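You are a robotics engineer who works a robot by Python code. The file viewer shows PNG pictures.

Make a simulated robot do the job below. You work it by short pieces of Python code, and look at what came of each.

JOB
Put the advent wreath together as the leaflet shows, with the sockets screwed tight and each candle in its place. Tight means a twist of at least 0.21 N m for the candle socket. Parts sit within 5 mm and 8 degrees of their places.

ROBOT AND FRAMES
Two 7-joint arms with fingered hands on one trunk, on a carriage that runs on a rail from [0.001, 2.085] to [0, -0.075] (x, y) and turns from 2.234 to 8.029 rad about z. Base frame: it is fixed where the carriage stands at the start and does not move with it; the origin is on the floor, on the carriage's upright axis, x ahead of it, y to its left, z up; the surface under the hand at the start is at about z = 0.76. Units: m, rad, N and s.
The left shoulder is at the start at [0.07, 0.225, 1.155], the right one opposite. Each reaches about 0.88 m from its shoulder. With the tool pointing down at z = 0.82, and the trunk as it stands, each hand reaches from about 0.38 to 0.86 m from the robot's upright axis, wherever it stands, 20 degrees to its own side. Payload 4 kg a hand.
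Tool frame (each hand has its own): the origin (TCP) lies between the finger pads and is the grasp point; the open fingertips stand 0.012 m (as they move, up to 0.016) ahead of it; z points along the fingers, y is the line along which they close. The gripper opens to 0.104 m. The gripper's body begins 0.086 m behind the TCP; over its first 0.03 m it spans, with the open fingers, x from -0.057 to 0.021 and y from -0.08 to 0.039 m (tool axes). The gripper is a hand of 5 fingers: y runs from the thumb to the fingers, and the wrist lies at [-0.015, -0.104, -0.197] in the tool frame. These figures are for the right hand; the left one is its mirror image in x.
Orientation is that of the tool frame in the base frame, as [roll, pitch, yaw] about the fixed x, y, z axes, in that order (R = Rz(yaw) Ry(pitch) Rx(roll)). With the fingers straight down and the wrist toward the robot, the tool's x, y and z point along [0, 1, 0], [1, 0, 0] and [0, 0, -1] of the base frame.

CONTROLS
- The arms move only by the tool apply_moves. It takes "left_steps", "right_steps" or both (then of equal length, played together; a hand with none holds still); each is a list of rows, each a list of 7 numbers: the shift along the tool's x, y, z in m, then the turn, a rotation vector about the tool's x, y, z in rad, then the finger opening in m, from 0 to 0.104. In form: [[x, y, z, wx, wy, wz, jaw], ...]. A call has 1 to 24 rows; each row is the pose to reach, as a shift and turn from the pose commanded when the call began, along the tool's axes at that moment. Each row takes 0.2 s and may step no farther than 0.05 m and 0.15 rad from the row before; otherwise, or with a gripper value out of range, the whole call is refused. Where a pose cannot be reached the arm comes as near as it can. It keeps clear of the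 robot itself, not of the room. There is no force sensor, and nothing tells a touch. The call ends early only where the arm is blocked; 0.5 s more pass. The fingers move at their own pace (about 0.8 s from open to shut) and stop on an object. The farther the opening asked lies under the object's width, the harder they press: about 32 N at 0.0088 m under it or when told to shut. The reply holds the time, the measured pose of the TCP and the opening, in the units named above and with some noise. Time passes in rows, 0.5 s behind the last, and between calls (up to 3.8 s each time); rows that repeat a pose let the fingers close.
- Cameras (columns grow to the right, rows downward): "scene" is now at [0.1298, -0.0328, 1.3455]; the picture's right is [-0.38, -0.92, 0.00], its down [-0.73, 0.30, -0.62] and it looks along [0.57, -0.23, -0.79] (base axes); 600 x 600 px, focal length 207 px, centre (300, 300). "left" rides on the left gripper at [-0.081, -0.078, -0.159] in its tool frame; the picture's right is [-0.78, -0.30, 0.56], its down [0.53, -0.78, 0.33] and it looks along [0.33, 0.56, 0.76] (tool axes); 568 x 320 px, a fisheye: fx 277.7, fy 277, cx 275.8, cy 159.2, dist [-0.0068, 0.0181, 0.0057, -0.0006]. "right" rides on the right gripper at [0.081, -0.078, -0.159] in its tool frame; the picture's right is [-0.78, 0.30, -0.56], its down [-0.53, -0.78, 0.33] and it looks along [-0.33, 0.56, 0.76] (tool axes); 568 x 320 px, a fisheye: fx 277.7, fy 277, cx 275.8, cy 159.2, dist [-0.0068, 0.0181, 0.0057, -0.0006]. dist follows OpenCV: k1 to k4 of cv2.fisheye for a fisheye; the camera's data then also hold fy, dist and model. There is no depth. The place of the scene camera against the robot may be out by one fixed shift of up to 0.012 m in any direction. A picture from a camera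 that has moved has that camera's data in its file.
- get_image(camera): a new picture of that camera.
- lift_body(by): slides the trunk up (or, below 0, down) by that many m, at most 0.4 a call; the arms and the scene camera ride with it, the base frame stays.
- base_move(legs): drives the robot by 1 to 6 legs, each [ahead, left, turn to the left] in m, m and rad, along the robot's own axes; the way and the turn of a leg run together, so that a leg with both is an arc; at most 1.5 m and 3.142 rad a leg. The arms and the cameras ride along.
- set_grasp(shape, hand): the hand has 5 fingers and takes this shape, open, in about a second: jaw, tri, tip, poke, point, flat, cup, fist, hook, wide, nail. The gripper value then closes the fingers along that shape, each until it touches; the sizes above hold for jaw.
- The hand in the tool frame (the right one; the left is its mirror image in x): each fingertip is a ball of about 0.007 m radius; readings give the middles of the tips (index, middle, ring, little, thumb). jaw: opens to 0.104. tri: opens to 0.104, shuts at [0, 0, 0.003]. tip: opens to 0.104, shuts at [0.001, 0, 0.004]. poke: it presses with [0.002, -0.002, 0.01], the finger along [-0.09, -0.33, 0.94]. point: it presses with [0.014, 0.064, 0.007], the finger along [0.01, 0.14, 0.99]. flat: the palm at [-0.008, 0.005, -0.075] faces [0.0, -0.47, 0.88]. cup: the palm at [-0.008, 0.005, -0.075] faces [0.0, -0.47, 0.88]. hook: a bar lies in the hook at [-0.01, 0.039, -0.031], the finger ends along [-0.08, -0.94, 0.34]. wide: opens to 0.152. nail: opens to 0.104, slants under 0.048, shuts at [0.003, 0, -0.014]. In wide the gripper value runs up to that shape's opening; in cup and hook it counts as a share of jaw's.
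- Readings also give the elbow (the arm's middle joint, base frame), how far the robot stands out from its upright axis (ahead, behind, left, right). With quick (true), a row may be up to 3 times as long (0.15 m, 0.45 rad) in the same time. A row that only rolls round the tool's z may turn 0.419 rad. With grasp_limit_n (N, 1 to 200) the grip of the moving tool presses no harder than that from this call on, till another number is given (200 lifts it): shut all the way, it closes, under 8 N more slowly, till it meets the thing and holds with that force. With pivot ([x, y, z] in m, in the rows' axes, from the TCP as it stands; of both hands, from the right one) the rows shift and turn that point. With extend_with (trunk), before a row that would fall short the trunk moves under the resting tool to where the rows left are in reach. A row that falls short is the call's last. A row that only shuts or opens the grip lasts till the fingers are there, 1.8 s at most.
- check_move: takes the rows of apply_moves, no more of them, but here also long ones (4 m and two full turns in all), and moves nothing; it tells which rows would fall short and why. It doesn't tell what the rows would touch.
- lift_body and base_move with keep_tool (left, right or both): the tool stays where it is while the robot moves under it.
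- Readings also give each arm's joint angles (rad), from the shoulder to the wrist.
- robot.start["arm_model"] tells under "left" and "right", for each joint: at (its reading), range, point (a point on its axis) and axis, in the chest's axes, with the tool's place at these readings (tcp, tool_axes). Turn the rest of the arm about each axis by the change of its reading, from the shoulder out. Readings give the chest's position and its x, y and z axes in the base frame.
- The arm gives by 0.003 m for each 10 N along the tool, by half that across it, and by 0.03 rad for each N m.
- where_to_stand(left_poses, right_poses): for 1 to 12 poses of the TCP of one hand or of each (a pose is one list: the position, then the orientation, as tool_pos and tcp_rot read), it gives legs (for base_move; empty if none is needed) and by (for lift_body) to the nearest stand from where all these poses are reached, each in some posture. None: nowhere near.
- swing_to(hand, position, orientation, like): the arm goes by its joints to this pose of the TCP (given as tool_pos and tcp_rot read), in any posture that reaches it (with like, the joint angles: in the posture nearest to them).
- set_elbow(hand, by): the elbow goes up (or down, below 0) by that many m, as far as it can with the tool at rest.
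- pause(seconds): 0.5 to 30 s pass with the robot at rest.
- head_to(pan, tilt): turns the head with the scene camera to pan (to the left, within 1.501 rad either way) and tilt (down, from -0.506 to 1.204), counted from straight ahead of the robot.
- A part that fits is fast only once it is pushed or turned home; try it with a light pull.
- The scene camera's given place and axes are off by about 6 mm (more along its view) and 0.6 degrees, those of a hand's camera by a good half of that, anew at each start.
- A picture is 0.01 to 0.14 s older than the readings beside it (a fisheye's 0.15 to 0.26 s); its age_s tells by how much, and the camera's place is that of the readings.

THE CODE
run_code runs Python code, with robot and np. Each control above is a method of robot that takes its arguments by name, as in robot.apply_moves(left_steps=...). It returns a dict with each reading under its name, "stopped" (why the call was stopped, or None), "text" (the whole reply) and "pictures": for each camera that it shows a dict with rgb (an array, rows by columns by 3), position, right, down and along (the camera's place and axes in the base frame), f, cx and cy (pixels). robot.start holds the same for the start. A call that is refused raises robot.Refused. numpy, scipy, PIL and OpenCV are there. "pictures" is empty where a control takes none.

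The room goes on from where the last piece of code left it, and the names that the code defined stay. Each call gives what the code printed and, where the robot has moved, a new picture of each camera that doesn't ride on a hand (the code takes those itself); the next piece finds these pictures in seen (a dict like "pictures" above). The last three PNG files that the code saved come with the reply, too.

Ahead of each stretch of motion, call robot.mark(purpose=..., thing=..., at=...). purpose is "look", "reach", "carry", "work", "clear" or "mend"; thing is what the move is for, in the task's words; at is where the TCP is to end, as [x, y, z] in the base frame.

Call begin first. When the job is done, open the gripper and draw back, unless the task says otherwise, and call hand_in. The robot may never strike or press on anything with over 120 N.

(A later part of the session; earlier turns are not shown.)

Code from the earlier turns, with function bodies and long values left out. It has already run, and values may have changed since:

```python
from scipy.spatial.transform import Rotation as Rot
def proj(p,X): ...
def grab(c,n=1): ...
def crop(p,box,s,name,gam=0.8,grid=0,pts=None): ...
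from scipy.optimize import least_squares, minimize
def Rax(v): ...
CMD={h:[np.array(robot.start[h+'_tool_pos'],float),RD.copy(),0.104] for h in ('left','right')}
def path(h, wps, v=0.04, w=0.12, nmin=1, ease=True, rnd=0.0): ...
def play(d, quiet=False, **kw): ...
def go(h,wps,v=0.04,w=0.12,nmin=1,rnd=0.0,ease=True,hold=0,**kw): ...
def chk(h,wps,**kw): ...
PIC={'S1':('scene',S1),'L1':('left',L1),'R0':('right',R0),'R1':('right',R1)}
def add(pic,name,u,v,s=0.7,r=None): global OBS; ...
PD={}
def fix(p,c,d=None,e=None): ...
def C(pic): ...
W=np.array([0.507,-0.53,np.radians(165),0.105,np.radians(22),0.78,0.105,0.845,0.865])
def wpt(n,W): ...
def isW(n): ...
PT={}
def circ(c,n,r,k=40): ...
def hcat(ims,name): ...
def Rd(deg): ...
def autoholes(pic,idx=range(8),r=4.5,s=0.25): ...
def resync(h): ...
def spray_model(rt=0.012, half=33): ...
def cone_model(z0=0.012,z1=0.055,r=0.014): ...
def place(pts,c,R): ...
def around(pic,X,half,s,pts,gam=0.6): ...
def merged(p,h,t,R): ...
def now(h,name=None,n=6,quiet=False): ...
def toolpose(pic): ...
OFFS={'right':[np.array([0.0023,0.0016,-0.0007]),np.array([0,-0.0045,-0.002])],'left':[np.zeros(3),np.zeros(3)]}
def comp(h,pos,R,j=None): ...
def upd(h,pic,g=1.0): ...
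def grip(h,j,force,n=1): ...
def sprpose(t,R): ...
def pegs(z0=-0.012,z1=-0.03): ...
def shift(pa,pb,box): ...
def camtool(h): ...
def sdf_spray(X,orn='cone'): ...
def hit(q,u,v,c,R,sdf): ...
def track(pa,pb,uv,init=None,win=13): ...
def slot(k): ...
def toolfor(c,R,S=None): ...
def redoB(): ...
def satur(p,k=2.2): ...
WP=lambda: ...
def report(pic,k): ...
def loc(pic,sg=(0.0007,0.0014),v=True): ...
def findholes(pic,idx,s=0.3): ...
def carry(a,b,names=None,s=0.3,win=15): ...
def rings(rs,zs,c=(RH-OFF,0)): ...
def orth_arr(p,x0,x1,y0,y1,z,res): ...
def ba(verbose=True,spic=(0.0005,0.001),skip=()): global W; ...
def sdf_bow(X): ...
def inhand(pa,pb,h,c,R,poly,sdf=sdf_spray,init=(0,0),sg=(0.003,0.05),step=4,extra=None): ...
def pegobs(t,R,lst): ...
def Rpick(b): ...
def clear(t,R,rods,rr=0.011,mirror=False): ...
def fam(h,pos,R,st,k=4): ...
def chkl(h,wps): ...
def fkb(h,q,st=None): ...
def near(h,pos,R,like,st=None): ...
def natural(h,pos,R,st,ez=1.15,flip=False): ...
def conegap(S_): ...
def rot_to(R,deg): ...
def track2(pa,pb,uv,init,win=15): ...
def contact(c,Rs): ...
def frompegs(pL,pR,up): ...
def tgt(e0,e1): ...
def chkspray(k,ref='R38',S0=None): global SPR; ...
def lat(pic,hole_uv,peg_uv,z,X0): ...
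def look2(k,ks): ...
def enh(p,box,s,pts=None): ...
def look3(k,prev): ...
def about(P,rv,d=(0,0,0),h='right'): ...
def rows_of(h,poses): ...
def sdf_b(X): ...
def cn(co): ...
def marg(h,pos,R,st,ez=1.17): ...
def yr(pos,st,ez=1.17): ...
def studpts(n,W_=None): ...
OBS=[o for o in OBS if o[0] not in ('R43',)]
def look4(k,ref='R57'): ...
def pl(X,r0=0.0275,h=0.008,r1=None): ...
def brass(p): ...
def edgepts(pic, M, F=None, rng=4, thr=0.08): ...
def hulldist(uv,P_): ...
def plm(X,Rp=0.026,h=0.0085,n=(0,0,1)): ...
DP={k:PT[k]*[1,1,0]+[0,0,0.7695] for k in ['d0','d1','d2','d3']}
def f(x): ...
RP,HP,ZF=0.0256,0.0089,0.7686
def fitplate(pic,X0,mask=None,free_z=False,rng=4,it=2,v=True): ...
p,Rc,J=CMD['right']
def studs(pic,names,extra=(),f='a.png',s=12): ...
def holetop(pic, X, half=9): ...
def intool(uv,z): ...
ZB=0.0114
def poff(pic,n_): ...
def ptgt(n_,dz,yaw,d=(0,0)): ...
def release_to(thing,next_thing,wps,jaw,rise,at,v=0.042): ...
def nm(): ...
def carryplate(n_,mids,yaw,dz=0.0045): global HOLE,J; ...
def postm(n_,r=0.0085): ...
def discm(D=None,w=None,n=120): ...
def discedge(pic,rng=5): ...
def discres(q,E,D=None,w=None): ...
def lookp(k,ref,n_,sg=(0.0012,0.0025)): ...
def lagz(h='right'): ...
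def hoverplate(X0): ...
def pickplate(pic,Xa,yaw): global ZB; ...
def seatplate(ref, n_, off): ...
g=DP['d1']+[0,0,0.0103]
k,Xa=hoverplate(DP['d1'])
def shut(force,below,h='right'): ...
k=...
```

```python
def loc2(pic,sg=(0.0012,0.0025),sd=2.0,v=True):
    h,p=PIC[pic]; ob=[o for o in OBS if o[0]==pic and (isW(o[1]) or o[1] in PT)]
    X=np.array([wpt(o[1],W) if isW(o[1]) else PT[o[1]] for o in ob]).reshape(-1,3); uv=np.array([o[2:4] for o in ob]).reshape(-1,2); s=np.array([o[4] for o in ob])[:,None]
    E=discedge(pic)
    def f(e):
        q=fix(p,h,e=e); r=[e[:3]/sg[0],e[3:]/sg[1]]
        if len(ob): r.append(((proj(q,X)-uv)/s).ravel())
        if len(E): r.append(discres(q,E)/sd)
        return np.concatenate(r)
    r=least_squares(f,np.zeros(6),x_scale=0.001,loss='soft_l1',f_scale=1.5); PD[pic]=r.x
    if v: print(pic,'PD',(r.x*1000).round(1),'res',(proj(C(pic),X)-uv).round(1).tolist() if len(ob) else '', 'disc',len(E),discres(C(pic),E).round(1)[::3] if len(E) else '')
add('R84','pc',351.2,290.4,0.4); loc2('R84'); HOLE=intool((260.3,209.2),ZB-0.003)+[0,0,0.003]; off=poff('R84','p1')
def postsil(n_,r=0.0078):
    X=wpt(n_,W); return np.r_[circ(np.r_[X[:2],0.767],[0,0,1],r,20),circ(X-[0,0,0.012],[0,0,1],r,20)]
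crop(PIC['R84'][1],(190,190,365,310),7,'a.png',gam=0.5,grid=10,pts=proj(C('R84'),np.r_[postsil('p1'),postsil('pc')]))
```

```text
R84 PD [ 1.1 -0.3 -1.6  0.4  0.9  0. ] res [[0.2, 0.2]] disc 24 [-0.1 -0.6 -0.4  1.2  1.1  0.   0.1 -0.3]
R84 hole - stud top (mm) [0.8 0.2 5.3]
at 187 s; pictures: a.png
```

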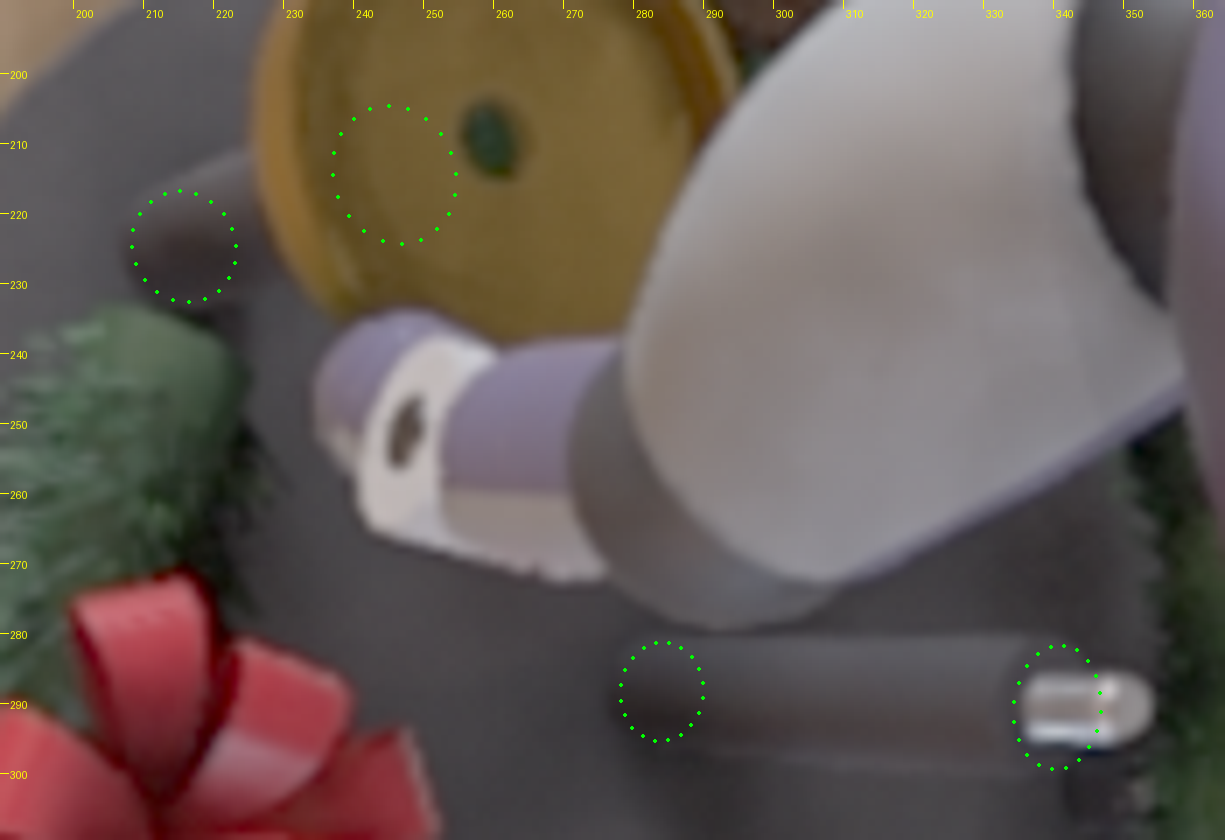

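```python
seatplate('R84','p1',off)
```

```text
lag 1.2 plate shift [0.11 0.04 0.97] [65.4286 58.9405 58.2798]
right t 189.2 pos [ 0.4532 -0.4297  0.8387] err mm [1.8 2.5 4.1] rot err [-0.002 -0.005 -0.007] gap 0.0444 q [1.552, 2.142, -1.951, 2.016, 1.918, -0.707, -0.867] stopped None
right R86 tool [ 0.4524 -0.4296  0.8393] err mm [1.1 2.5 4.7] rot [-0.0027 -0.0049 -0.0063]
Traceback (most recent call last):
  File "code137", line 4, in lookp
    now('right',k,n=10); PD[k]=PD.get(ref,np.zeros(6)).copy(); carry(ref,k,win=17); loc(k,sg=sg); poff(k,n_)
                                                                                    ~~~^^^^^^^^^
  File "code30", line 8, in loc
    r=least_squares(f,np.zeros(6),x_scale=0.001,loss='soft_l1',f_scale=2); PD[pic]=r.x
  File "code30", line 7, in <lambda>
    f=lambda e: np.r_[((proj(fix(p,h,e=e),X)-uv)/s).ravel(),e[:3]/sg[0],e[3:]/sg[1]]
                        ~~~~^^^^^^^^^^^^^^^^
  File "code2", line 20, in proj
    c=(np.atleast_2d(X)-p['position'])@camR(p)
       ~~~~~~~~~~~~~~~~^~~~~~~~~~~~~~
ValueError: operands could not be broadcast together with shapes (1,0) (3,)
at 189 s; pictures: scene
```

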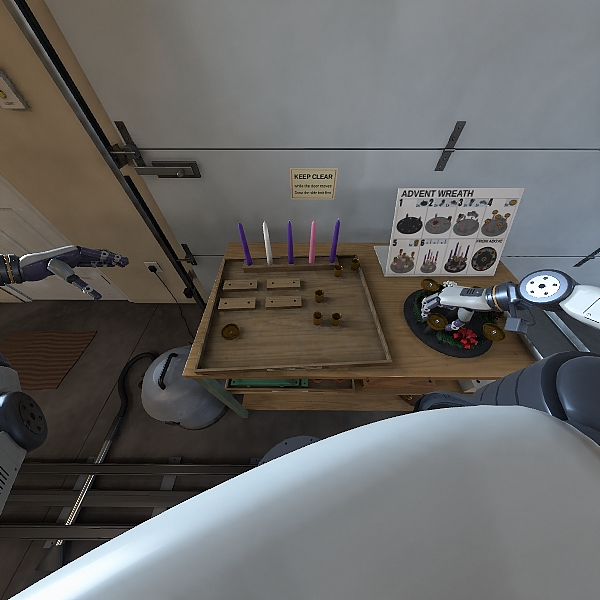

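```python
def lookp(k,ref,n_,sg=(0.0012,0.0025)):
    now('right',k,n=10); PD[k]=PD.get(ref,np.zeros(6)).copy()
    try: carry(ref,k,win=17)
    except Exception as ex_: print(ex_)
    loc2(k,sg=sg); poff(k,n_)
    hcat([crop(PIC[x][1],(240,188,280,228),14,None,gam=0.6,grid=5,pts=proj(C(x),np.r_[circ(wpt(n_,W),[0,0,1],0.004,12),[wpt(n_,W)]])) for x in (ref,k)],'a.png')
lookp('R86','R84','p1')
```

```text
right R86 tool [ 0.4524 -0.4296  0.8393] err mm [1.1 2.5 4.7] rot [-0.0027 -0.0049 -0.0063]
R86 PD [-0.5 -1.  -0.   1.  -0.6  0.2] res  disc 24 [ 0.4 -0.4  0.2  0.1  0.9 -0.3 -0.3  0.2]
R86 hole - stud top (mm) [ -0.5   0.4 -12.8]
at 189 s; pictures: a.png
```

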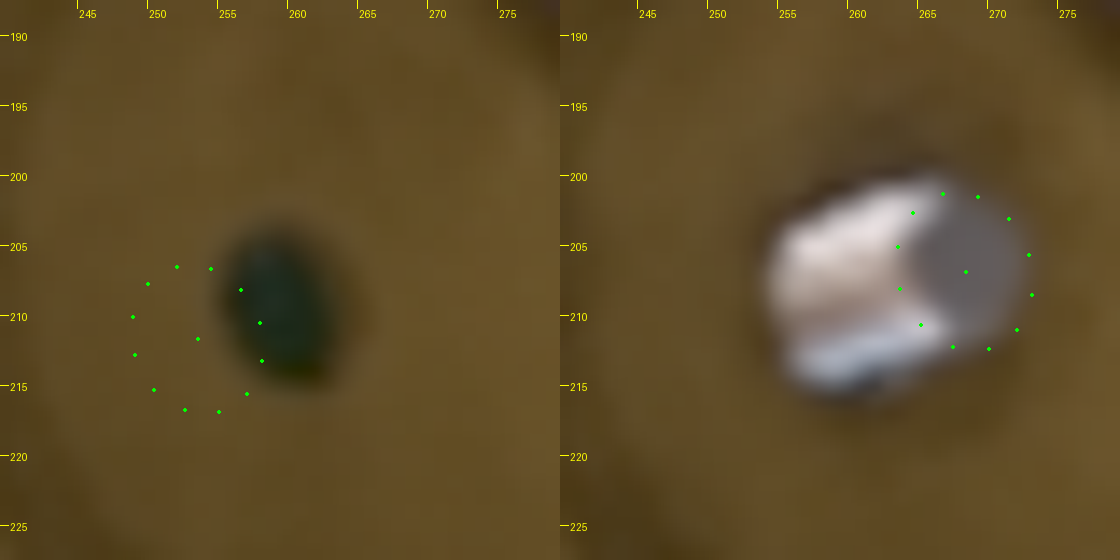

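```python
OFFS['right'][0]=np.array([0.0022,0.0036,0.001]); OFFS['right'][1]=np.array([-0.003,-0.002,-0.003])
g=DP['d0']+[0,0,0.0103]
ok_=release_to('drip plate','drip plate',[([0.452,-0.25,0.905],Rd(50),0.068),([0.45,0.10,0.87],Rd(55),0.068),comp('right',g+[0,0,0.06],Rd(55),0.068),comp('right',g+[0,0,0.028],Rd(55),0.068)],0.066,0.055,g)
k,Xa=hoverplate(DP['d0'])
```

```text
every row is in reach
right fingertips at the last pose, as now bent (base frame): [[0.464, 0.207, 0.802], [0.478, 0.197, 0.802], [0.467, 0.153, 0.87], [0.477, 0.146, 0.875], [0.426, 0.14, 0.803]]
right t 194.2 pos [0.4501 0.1725 0.8055] err mm [ 2.3  3.2 -0.4] rot err [-0.005 -0.003 -0.009] gap 0.0679 q [1.285, 0.37, -1.716, 1.812, 0.668, -1.049, 1.115] stopped None
right R87 tool [0.4499 0.1731 0.8052] err mm [ 2.1  3.7 -0.7] rot [-0.0052 -0.0026 -0.0082]
R87 plate [0.4474 0.1733 0.7686] n 44 med 0.19
R87 plate [0.448  0.1735 0.7673] n 46 med 0.21
at 194 s; pictures: scene, a.png
```

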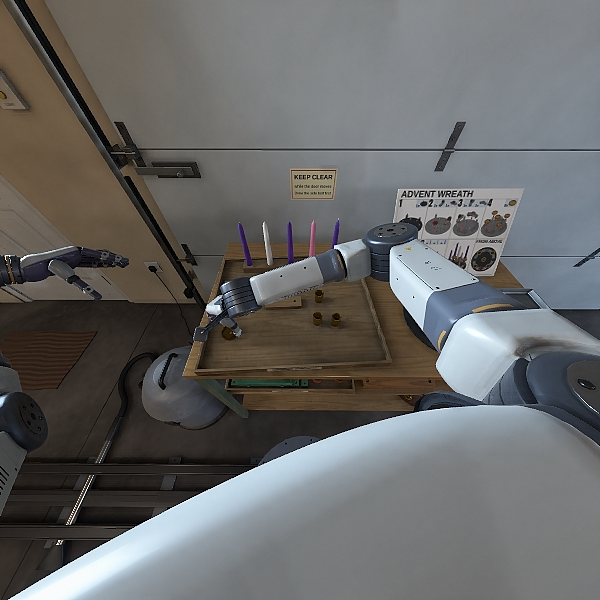

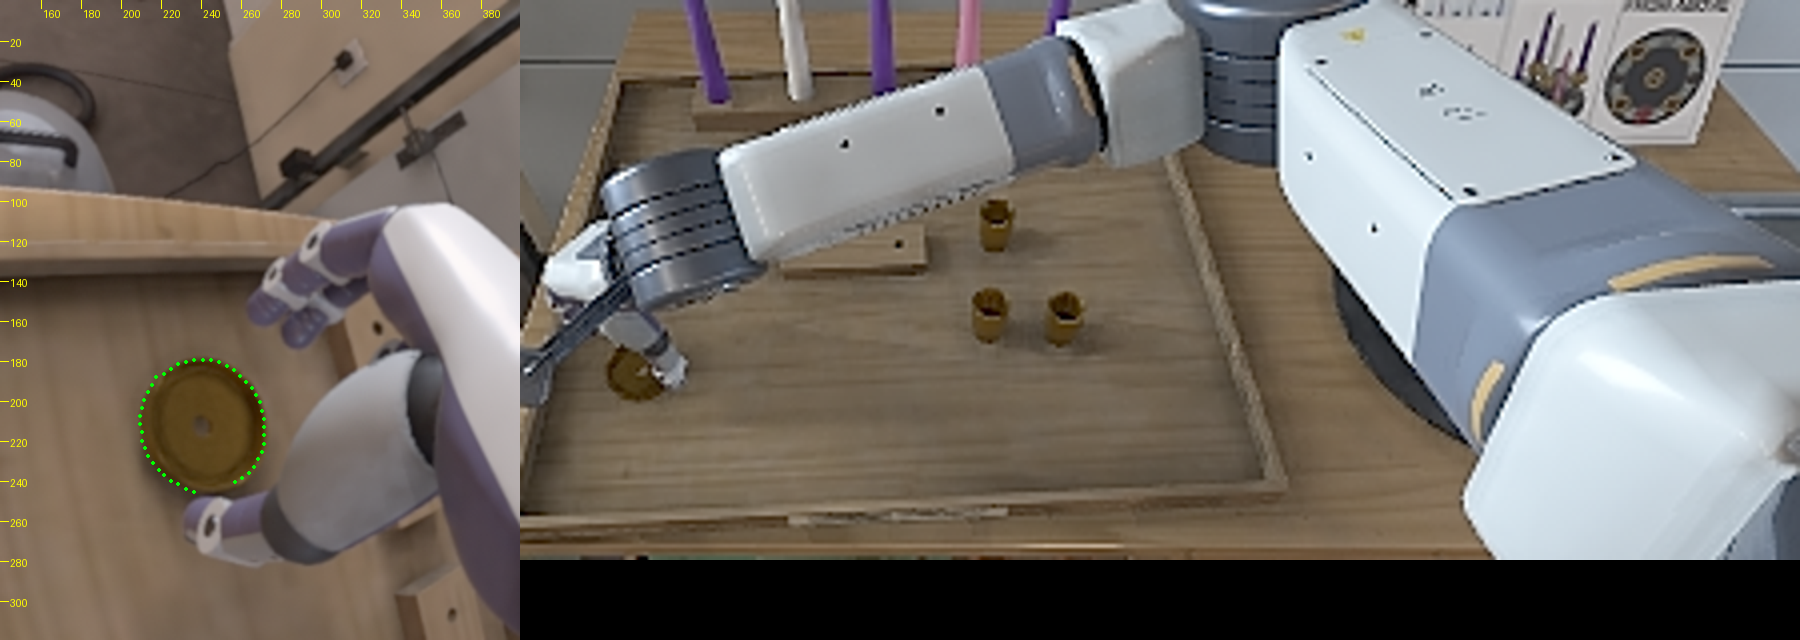

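```python
def shut(force,below,h='right'):
    for i in range(3):
        r=grip(h,0.0,force,n=4 if i==0 else 1)
        if r[h+'_finger_gap']<below: break
    return r
if pickplate(k,Xa,55): k=carryplate('pc',[([0.455,0.04,0.875],52),([0.485,-0.36,0.92],42)],38,dz=0.004)
```

```text
offs [ 2.1  3.7 -0.7] [-0.0052 -0.0026 -0.0082]
right t 195.5 pos [0.4492 0.1744 0.7805] err mm [3.4 4.  1.7] rot err [-0.005 -0.005 -0.005] gap 0.0617 q [1.248, 0.358, -1.747, 1.772, 0.62, -1.005, 1.126] stopped None
right R88 tool [0.4491 0.1749 0.7796] err mm [3.3 4.5 0.8] rot [-0.0056 -0.0044 -0.0035]
R88 plate [0.4497 0.1741 0.7686] n 35 med 0.38
R88 plate [0.4478 0.1732 0.772 ] n 37 med 0.35
plate in tool [-0.001  -0.0004  0.011 ] [ 0.0001 -0.0022  0.0076]
right t 197.2 pos [0.4493 0.1743 0.7807] err mm [3.5 3.9 1.9] rot err [-0.005 -0.005 -0.005] gap 0.045 q [1.248, 0.358, -1.745, 1.772, 0.621, -1.005, 1.124] stopped None
[[0.008, 0.0288, 0.0037], [-0.0093, 0.0302, 0.0039], [-0.0253, -0.0068, -0.0617], [-0.0361, -0.008, -0.0666], [-0.0003, -0.0311, 0.0026]]
every row is in reach
right fingertips at the last pose, as now bent (base frame): [[0.522, -0.491, 0.873], [0.534, -0.505, 0.873], [0.515, -0.54, 0.939], [0.521, -0.549, 0.944], [0.481, -0.535, 0.874]]
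right t 203.0 pos [ 0.5055 -0.5169  0.8773] err mm [0.4 2.3 4.2] rot err [-0.008 -0.003 -0.005] gap 0.0448 q [1.597, 2.091, -1.824, 1.74, 2.0, -0.862, -0.857] stopped None
right R89 tool [ 0.5051 -0.5163  0.8774] err mm [0.  2.8 4.3] rot [-0.0076 -0.0019 -0.004 ]
hole [259.6903 207.0719] [ 9.5 11.4] 36
[ 0.0003 -0.0007  0.0112]
R89 hole - stud top (mm) [-0.3  1.1  5.1]
{'p0': [288.6, 131.7], 'p1': [140.8, 133.5], 'p3': [325.9, 272.7]}
at 203 s; pictures: scene, a.png, b.png
```

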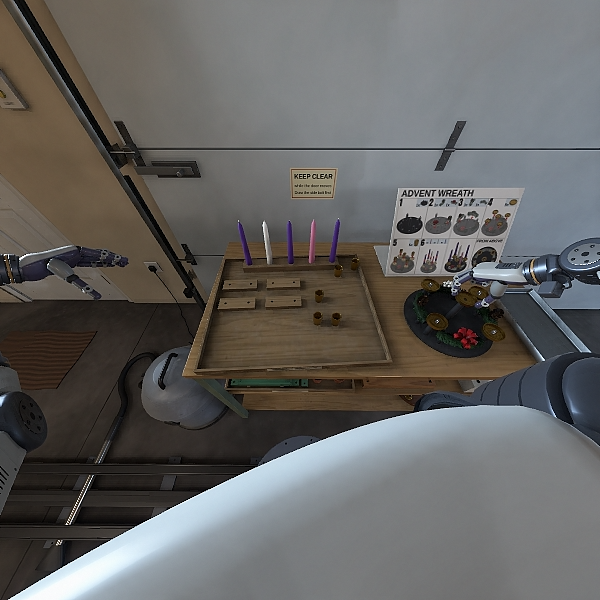

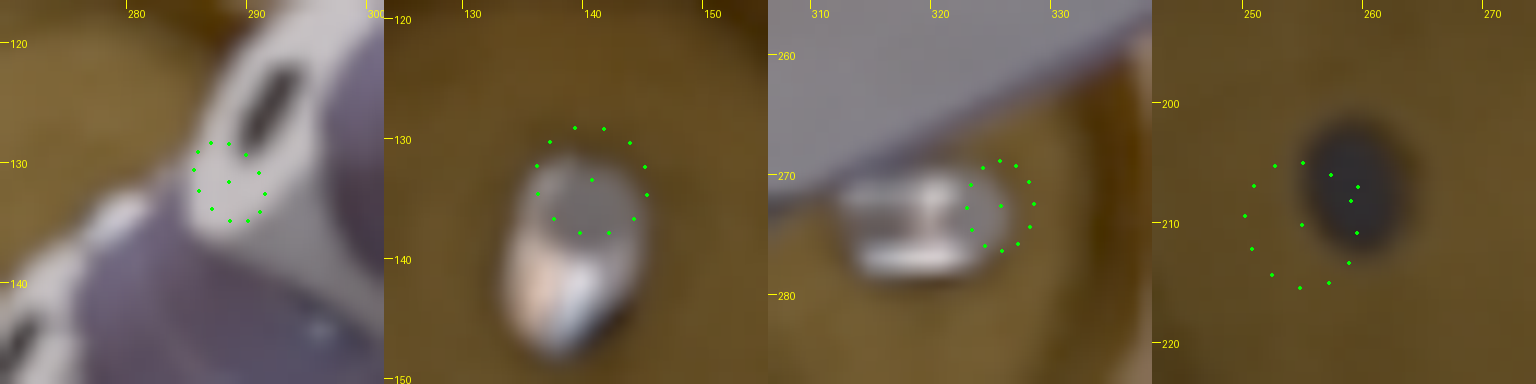

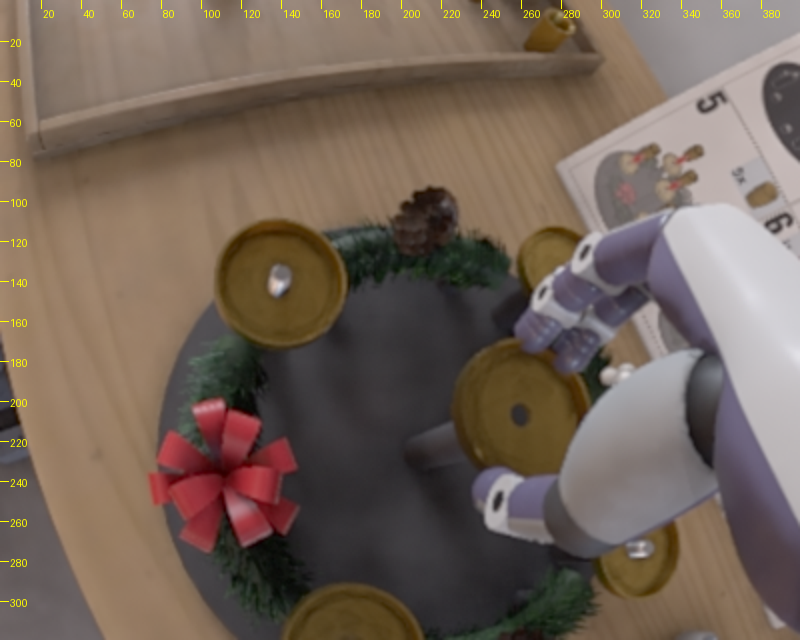

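```python
add('R89','p1',140.5,135.6,0.4); add('R89','p3',324.0,273.6,0.5); loc2('R89')
HOLE=intool((259.9,207.0),ZB-0.003)+[0,0,0.003]; off=poff('R89','pc')
if np.abs(off[:2]).max()<3: seatplate('R89','pc',off)
```

```text
R89 PD [ 1.1 -1.3 -1.8  0.7 -0.  -0.3] res [[0.1, 0.0], [0.4, -0.2]] disc 16 [0.7 0.9 0.5 0.8 0.4 0.1]
R89 hole - stud top (mm) [-0.   1.8  7.5]
lag 0.0 plate shift [ 0.12 -0.49  0.82] [105.5774  95.0238  94.625 ]
right t 204.6 pos [ 0.5055 -0.5182  0.8602] err mm [0.4 2.8 7.6] rot err [-0.009 -0.007 -0.004] gap 0.0452 q [1.609, 2.077, -1.881, 1.719, 2.016, -0.819, -0.892] stopped None
right R91 tool [ 0.5052 -0.5175  0.8604] err mm [0.1 3.5 7.7] rot [-0.0086 -0.0061 -0.0048]
R91 PD [ 0.4 -0.   1.   0.  -0.8  0.9] res [[0.2, 0.1], [-0.1, -0.1]] disc 15 [ 0.9  0.5 -0.2  0.6  0.5]
R91 hole - stud top (mm) [  0.9  -0.1 -12.6]
at 205 s; pictures: scene, a.png
```

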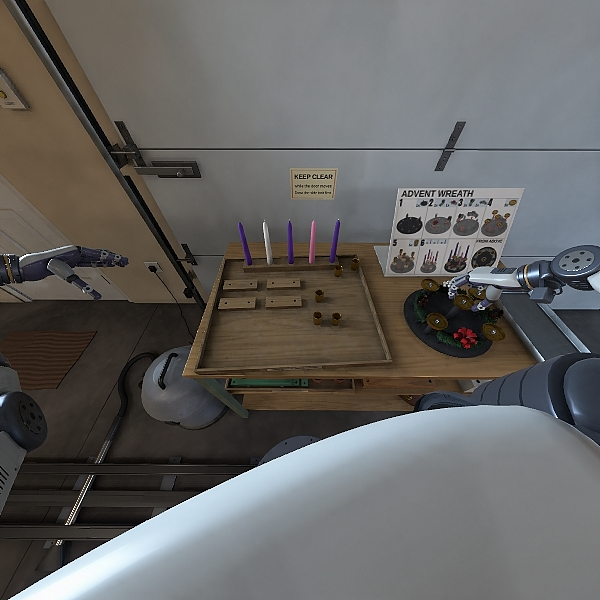

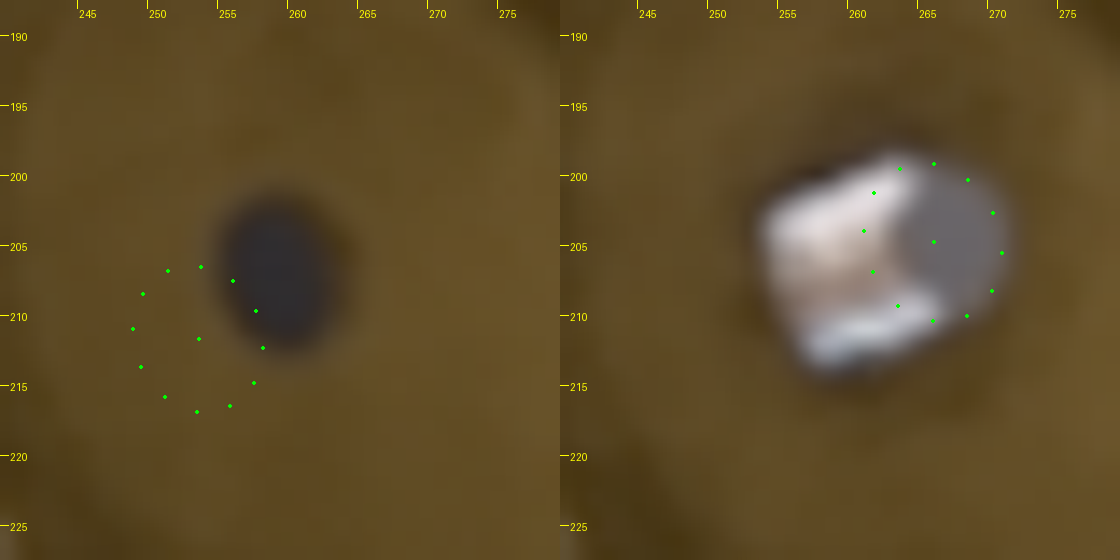

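```python
ks=['R57','R58','R62','R64','R67','R68','R71','R73','R74','R77','R79','R82','R84','R87','R89']
A_=[]
for k in ks:
    t,R=toolpose(k); c=PIC[k][1]['cmd']; A_.append((c[0],t,Rot.from_matrix(R@c[1].T).as_rotvec()))
c0=np.mean([a[0] for a in A_],0)
def f(x): return np.concatenate([np.r_[(c0+Rax(x[3:])@(a[0]-c0)+x[:3]-a[1])/0.001,(x[3:]-a[2])/0.002] for a in A_])
s=least_squares(f,np.zeros(6),x_scale=0.001); print(s.x*1000); print((s.fun.reshape(-1,6)*[1,1,1,2,2,2]).round(1))
TT=s.x.copy()
def sockm(X,P_): # X bottom centre; P_=(r0,r1,r2,r3,H)
    H=P_[-1]; n_=len(P_)-1
    return np.concatenate([circ(X+[0,0,H*i/(n_-1)],[0,0,1],P_[i],48) for i in range(n_)])
SP=[0.0115,0.0125,0.0132,0.0137,0.038]
SK={k:np.r_[PT[k][:2],ZF] for k in ['s2','s3','s4']}
hcat([around('R64',SK[k]+[0,0,0.02],34,8,sockm(SK[k],SP)[::2],gam=0.7) for k in ['s4','s3','s2']],'a.png')
```

```text
[ 0.8655  3.2906  2.872  -4.8864 -1.9864 -4.5317]
[[ 0.3 -0.8  1.  -0.2  0.7  1. ]
 [-0.  -0.1  1.2  2.1  4.5  4.5]
 [ 1.3  0.8 -0.6 -2.  -4.2 -0.1]
 [-0.5  0.5  1.9  0.1 -4.8  0.3]
 [-0.9  0.8 -0.   3.   1.8  0.8]
 [-0.5  0.3  0.5 -0.7  5.3  3.2]
 [ 0.4 -0.1  0.1  2.4 -3.3  0.6]
 [-0.8 -0.9 -2.  -5.   0.5  0.2]
 [ 0.   0.5 -0.2 -2.1  0.5 -1.1]
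 [ 0.8 -0.1  0.5 -5.5 -1.6 -0.5]
 [-0.6  0.4  0.1  1.4 -2.  -2.3]
 [ 0.4 -0.8  0.6  1.1  2.3 -1.1]
 [-0.9  0.1 -1.3 -4.1  1.8 -0.6]
 [ 1.1 -0.4  1.   0.3  0.6  3.7]
 [-0.1 -0.1 -2.9  2.4  0.1 -1.1]]
at 205 s; pictures: a.png
```

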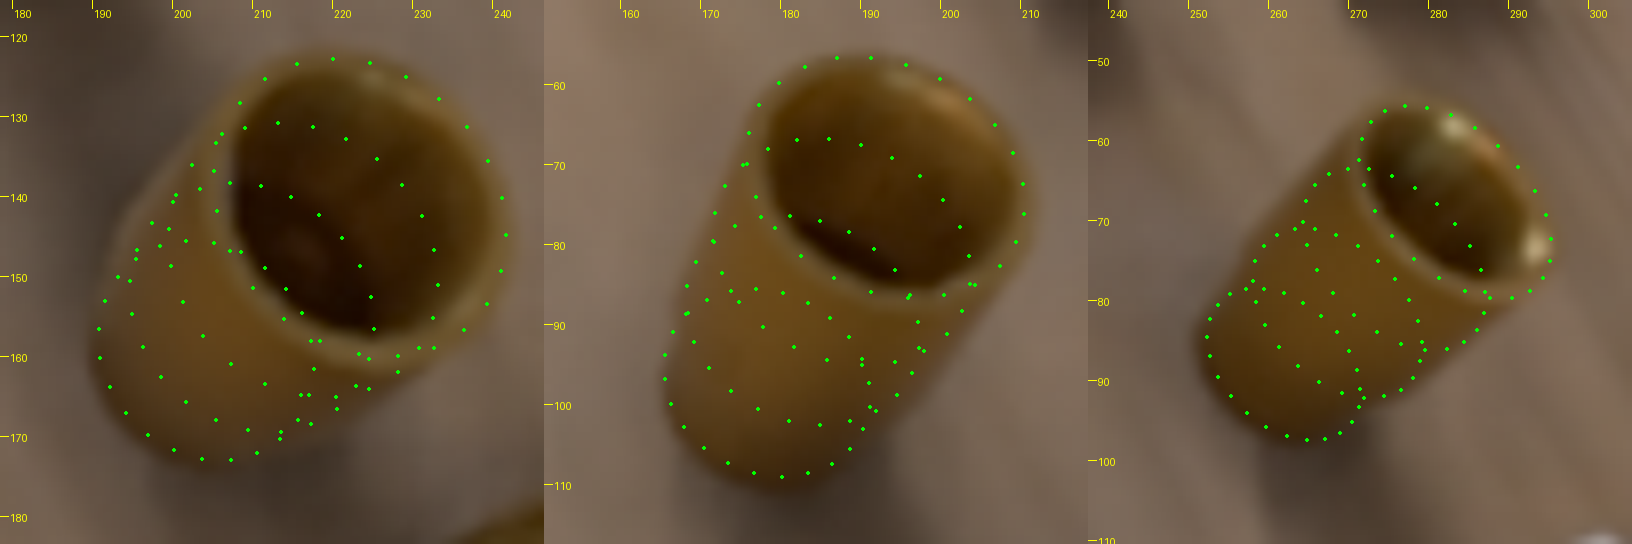

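```python
SK['s0']=np.r_[PT['s0'][:2],ZF]; SK['s1']=np.r_[PT['s1'][:2],ZF]
SP=[0.0125,0.0135,0.0138,0.014,0.038]
views=[('R64','s4'),('R64','s3'),('R64','s2'),('R66','s4'),('R66','s3'),('R66','s2'),('R52','s2'),('R52','s3'),('R52','s4'),('L15','s2'),('S26','s2'),('S21','s2'),('S21','s3'),('S21','s4'),('S26','s0'),('S26','s1'),('R84','s0'),('R84','s1'),('R79','s0'),('R89','s0'),('L15','s0'),('L15','s1'),('R71','s4')]
ks=sorted(SK)
for it in range(2):
    EP={v:edgepts(v[0],sockm(SK[v[1]],SP),rng=4 if it==0 else 2.5) for v in views}
    def f(x):
        return np.concatenate([hulldist(proj(C(v[0]),sockm(np.r_[x[5+2*ks.index(v[1]):][:2],ZF],x[:5])),e) for v,e in EP.items() if len(e)>5]+[(x[:4]-0.0135)/0.003])
    s=least_squares(f,np.r_[SP,np.concatenate([SK[k][:2] for k in ks])],x_scale=0.001,loss='cauchy',f_scale=0.5); print(s.x,np.median(np.abs(s.fun)))
    SP=list(s.x[:5])
    for i,k in enumerate(ks): SK[k]=np.r_[s.x[5+2*i:][:2],ZF]
print({v:len(e) for v,e in EP.items()})
hcat([around(p_,SK[k]+[0,0,0.02],22,9,sockm(SK[k],SP)[::3],gam=0.7) for p_,k in [('R84','s0'),('R84','s1'),('R79','s0'),('L15','s1')]],'a.png')
crop(PIC['R84'][1],(280,0,390,110),10,'b.png',gam=0.7,grid=10)
hcat([crop(PIC['R52'][1],(135,190,205,290),8,None,gam=0.5,grid=10),crop(PIC['R66'][1],(180,100,260,175),8,None,gam=0.5,grid=10)],'c.png')
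```

```text
[ 0.0121  0.0132  0.0138  0.0142  0.0361  0.7399 -0.2514  0.7016 -0.1831  0.5787 -0.1057  0.4891 -0.0959  0.4856 -0.1539] 0.4373252798013665
[ 0.0121  0.0131  0.0135  0.0144  0.0354  0.7399 -0.2513  0.7017 -0.1831  0.5787 -0.1056  0.4889 -0.0961  0.4856 -0.1539] 0.3400790428842697
{('R64', 's4'): 43, ('R64', 's3'): 47, ('R64', 's2'): 46, ('R66', 's4'): 45, ('R66', 's3'): 40, ('R66', 's2'): 45, ('R52', 's2'): 41, ('R52', 's3'): 39, ('R52', 's4'): 46, ('L15', 's2'): 47, ('S26', 's2'): 48, ('S21', 's2'): 48, ('S21', 's3'): 48, ('S21', 's4'): 46, ('S26', 's0'): 46, ('S26', 's1'): 48, ('R84', 's0'): 30, ('R84', 's1'): 42, ('R79', 's0'): 34, ('R89', 's0'): 30, ('L15', 's0'): 40, ('L15', 's1'): 40, ('R71', 's4'): 28}
at 205 s; pictures: a.png, b.png, c.png
```

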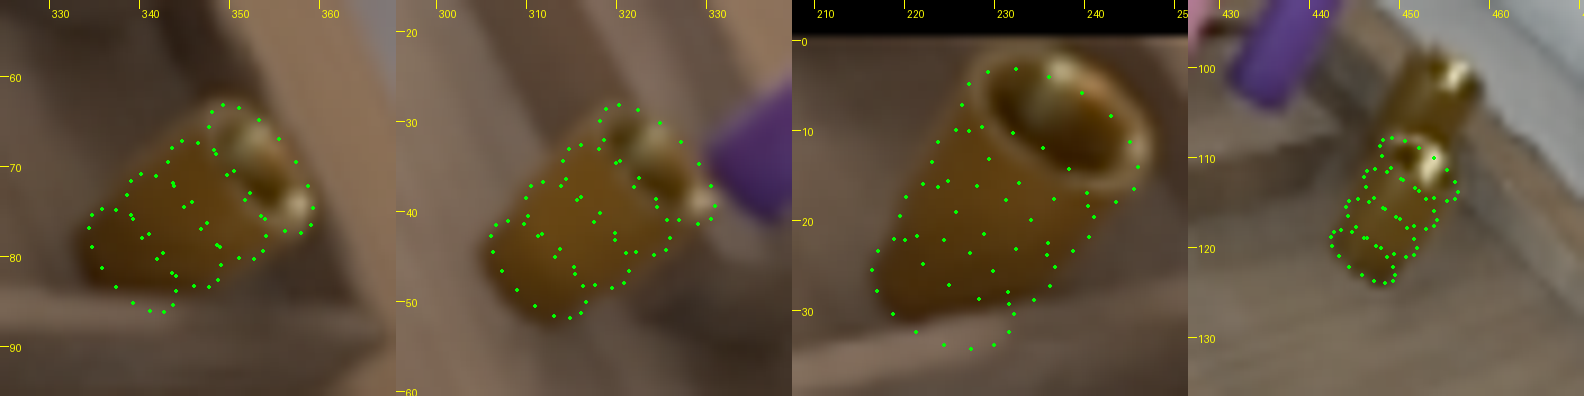

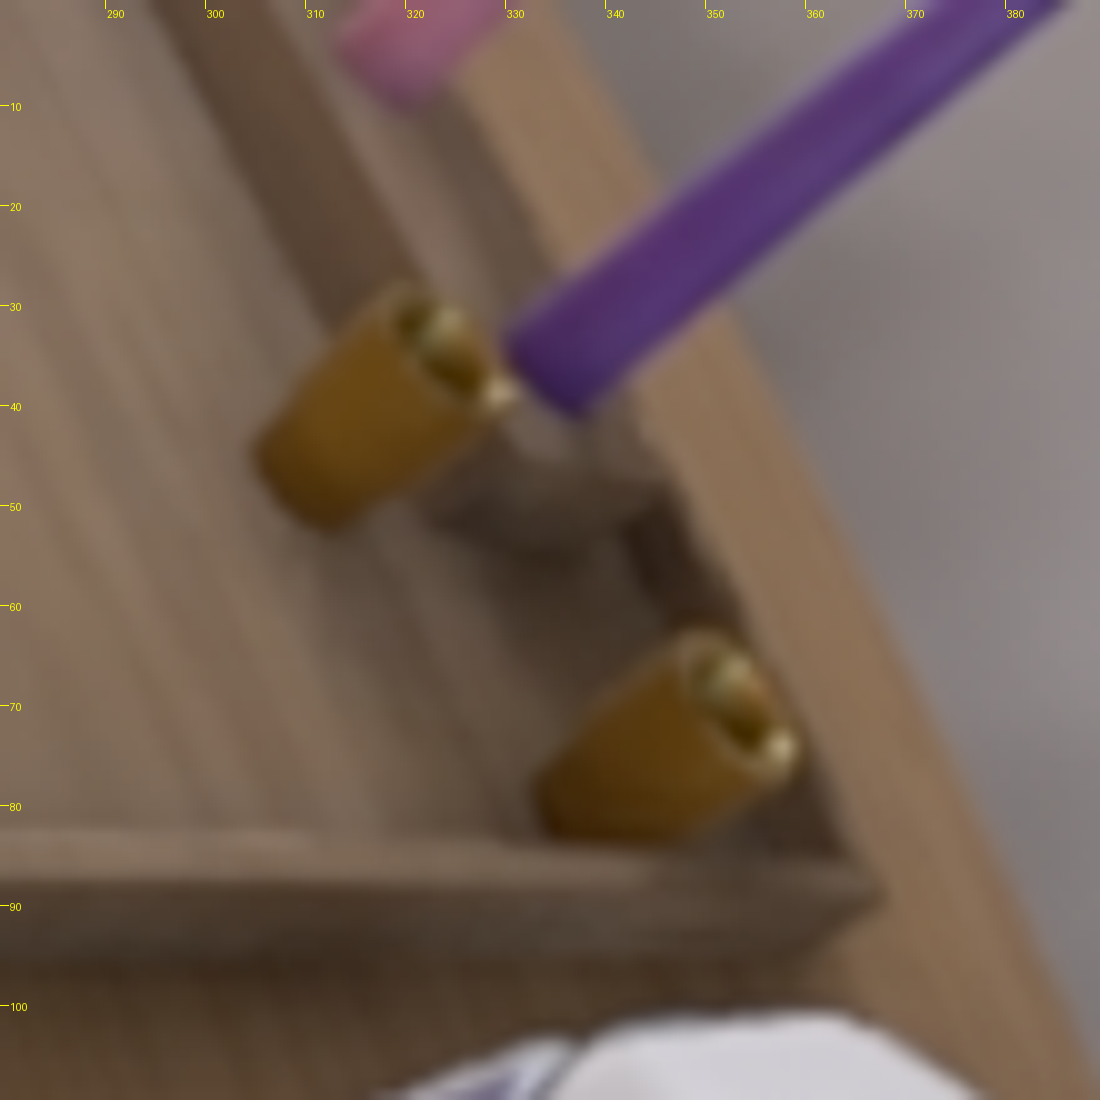

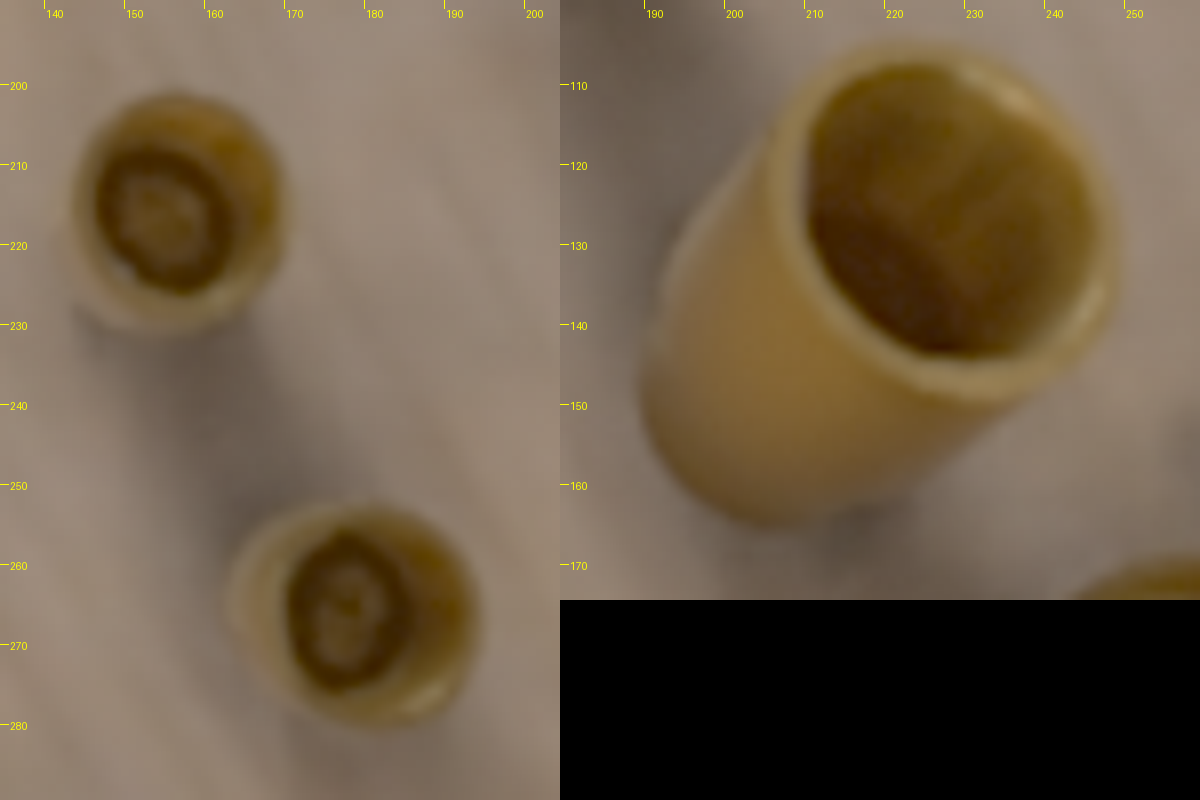

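```python
Q=Rax(TT[3:]); CMD['right'][0]=c0+Q@(CMD['right'][0]-c0)+TT[:3]; CMD['right'][1]=Q@CMD['right'][1]
OFFS['right'][0]=np.zeros(3); OFFS['right'][1]=np.zeros(3)
HSK=0.0365; SP[4]=HSK; GZ=0.0255   # TCP height over the socket's bottom
CMD['right'][0]=CMD['right'][0].copy()
g=SK['s4']+[0,0,GZ]
p,Rc,_=CMD['right']
def release_to(thing,next_thing,wps,jaw,rise,at,v=0.042,unload=0.001):
    p,Rc,_=CMD['right']
    robot.mark(purpose='clear',thing=thing,at=list(map(float,p+[0,0,rise])))
    wp=[(p+[0,0,rise],Rc,jaw)]+wps
    r=chk('right',wp,v=0.04,w=0.14)
    if 'every row' not in r['text']: return False
    play({'right':[(p+[0,0,unload],Rc,jaw)]},quiet=True)
    ps=path('right',wp,v=v,w=0.145,rnd=0.7)
    robot.mark(purpose='reach',thing=next_thing,at=list(map(float,at)))
    play({'right':ps+[ps[-1]]}); return True
ok_=release_to('drip plate','candle socket',[([0.495,-0.33,0.915],Rd(33),0.055),(g+[0,0,0.075],Rd(30),0.048),(g+[0,0,0.04],Rd(30),0.046)],0.066,0.055,g,unload=0.003)
def fitsock(pic,X0,rng=4,free_z=False,mask=None,v=True):
    X=np.array(X0,float)
    for i in range(2):
        e=edgepts(pic,sockm(X,SP),rng=rng if i==0 else 2.5)
        if mask is not None: e=e[mask(e)]
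        f=lambda x: hulldist(proj(C(pic),sockm(np.r_[x[:2],x[2] if free_z else X[2]],SP)),e)
        s=least_squares(f,X if free_z else X[:2],x_scale=0.001,loss='cauchy',f_scale=0.5); X[:len(s.x)]=s.x
    if v: print(pic,'socket',X,'n',len(e),'med',np.median(np.abs(s.fun)).round(2))
    return X,e
def hoversock(X0):
    k=nm(); now('right',k,n=8); Xa,e=fitsock(k,X0); PIC['Sx']=('scene',grab('scene',16))
    hcat([crop(PIC[k][1],(160,60,360,280),3,None,gam=0.65,grid=20,pts=e),crop(PIC['Sx'][1],(260,240,520,380),4,None,gam=0.7)],'a.png'); return k,Xa
k,Xa=hoversock(SK['s4'])
```

```text
every row is in reach
right fingertips at the last pose, as now bent (base frame): [[0.506, -0.132, 0.83], [0.514, -0.147, 0.831], [0.493, -0.178, 0.899], [0.499, -0.189, 0.905], [0.457, -0.17, 0.831]]
right t 208.5 pos [ 0.4851 -0.1533  0.8344] err mm [-0.5  0.6  0.3] rot err [0.    0.002 0.001] gap 0.0464 q [1.353, 1.365, -1.848, 2.372, 0.543, -0.948, 1.22] stopped None
right R92 tool [ 0.4859 -0.1533  0.8345] err mm [0.3 0.6 0.4] rot [0.001  0.003  0.0012]
R92 socket [ 0.4854 -0.153   0.7686] n 43 med 0.55
at 209 s; pictures: scene, a.png
```

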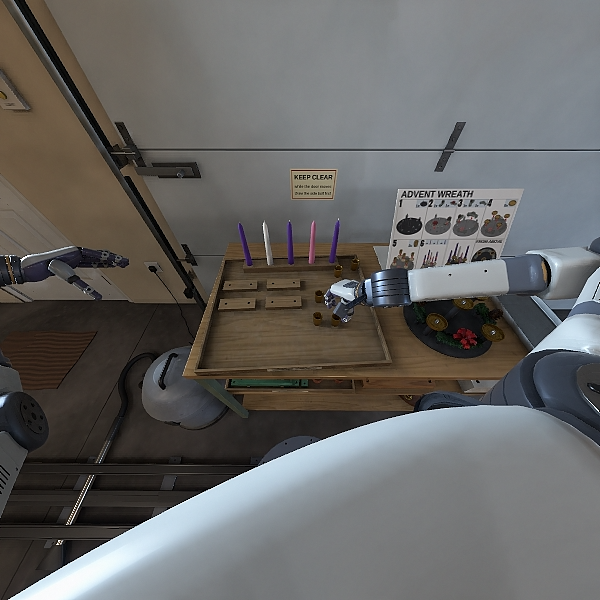

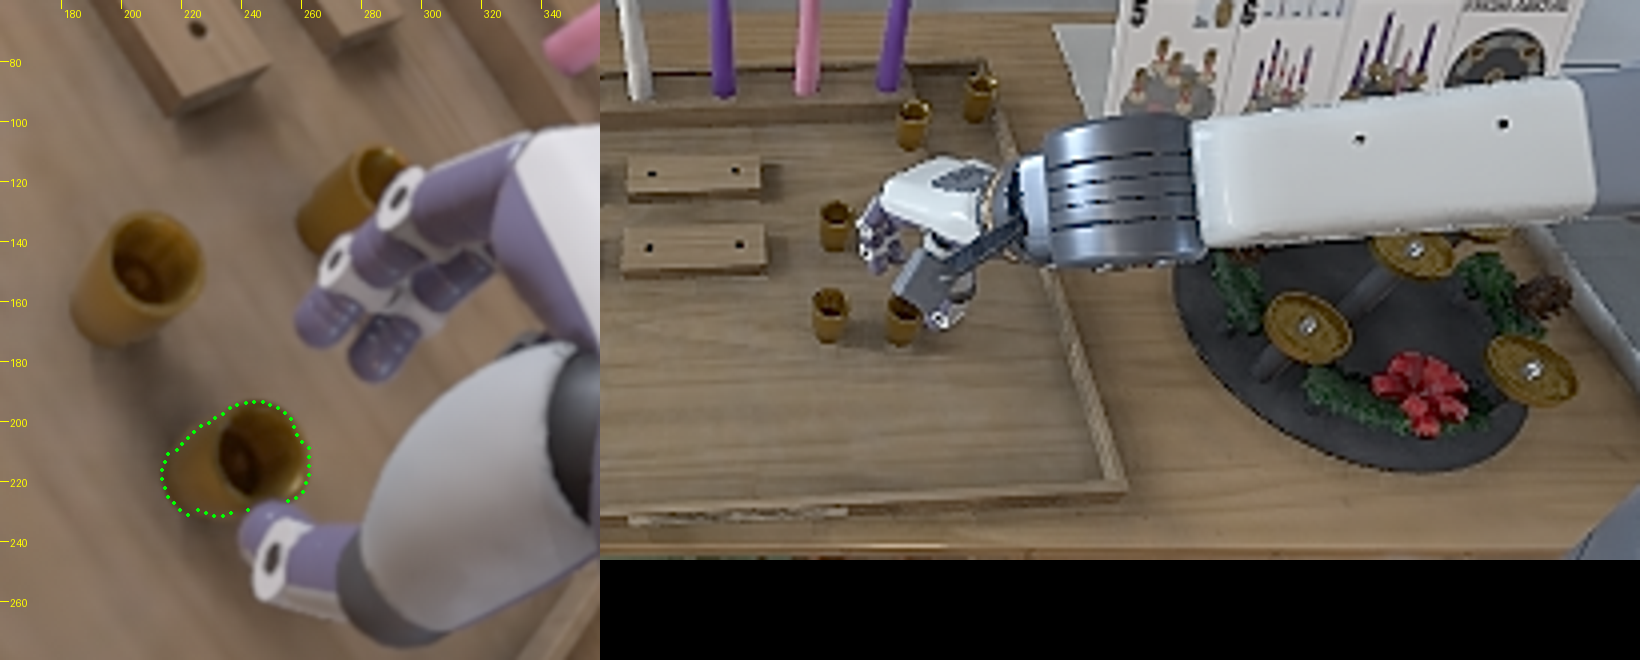

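```python
upd('right',k); yaw=30; Rg_=Rd(yaw); g=Xa+[0,0,GZ]+Rg_@[0,0.002,0]
go('right',[comp('right',g,Rg_,0.044)],v=0.014,hold=1)
k1=nm(); now('right',k1,n=8); Xb,e=fitsock(k1,Xa); t,R=toolpose(k1); print('in tool',R.T@(Xb-t))
shut(22,0.03)
k2=nm(); now('right',k2,n=8); Xc,e2=fitsock(k2,Xb); t,R=toolpose(k2); print('in tool',R.T@(Xc-t))
hcat([around(k1,Xb+[0,0,0.02],42,9,sockm(Xb,SP)[::3],gam=0.6),around(k2,Xb+[0,0,0.02],42,9,sockm(Xc,SP)[::3],gam=0.6)],'a.png')
```

```text
offs [0.3 0.6 0.4] [0.001  0.003  0.0012]
right t 209.8 pos [ 0.4868 -0.1533  0.793 ] err mm [-0.  -0.7 -0.7] rot err [0.001 0.006 0.002] gap 0.0425 q [1.25, 1.314, -1.871, 2.3, 0.4, -0.897, 1.304] stopped None
right R93 tool [ 0.4866 -0.1531  0.7928] err mm [-0.2 -0.5 -0.9] rot [0.002  0.0056 0.0031]
R93 socket [ 0.4839 -0.1529  0.7686] n 42 med 0.42
in tool [ 0.0015 -0.0022  0.0242]
right t 211.7 pos [ 0.4871 -0.1531  0.7928] err mm [ 0.3 -0.5 -0.9] rot err [0.001 0.005 0.002] gap 0.0186 q [1.248, 1.312, -1.871, 2.3, 0.398, -0.897, 1.306] stopped None
[[0.0102, 0.0152, 0.0042], [-0.0083, 0.0163, 0.0039], [-0.0255, -0.007, -0.0619], [-0.0353, -0.008, -0.0671], [0.0003, -0.0193, 0.0033]]
right R94 tool [ 0.4869 -0.1529  0.7926] err mm [ 0.1 -0.3 -1.1] rot [0.0024 0.0047 0.0029]
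R94 socket [ 0.4869 -0.1526  0.7686] n 30 med 0.65
in tool [0.0003 0.0002 0.024 ]
at 212 s; pictures: scene, a.png
```

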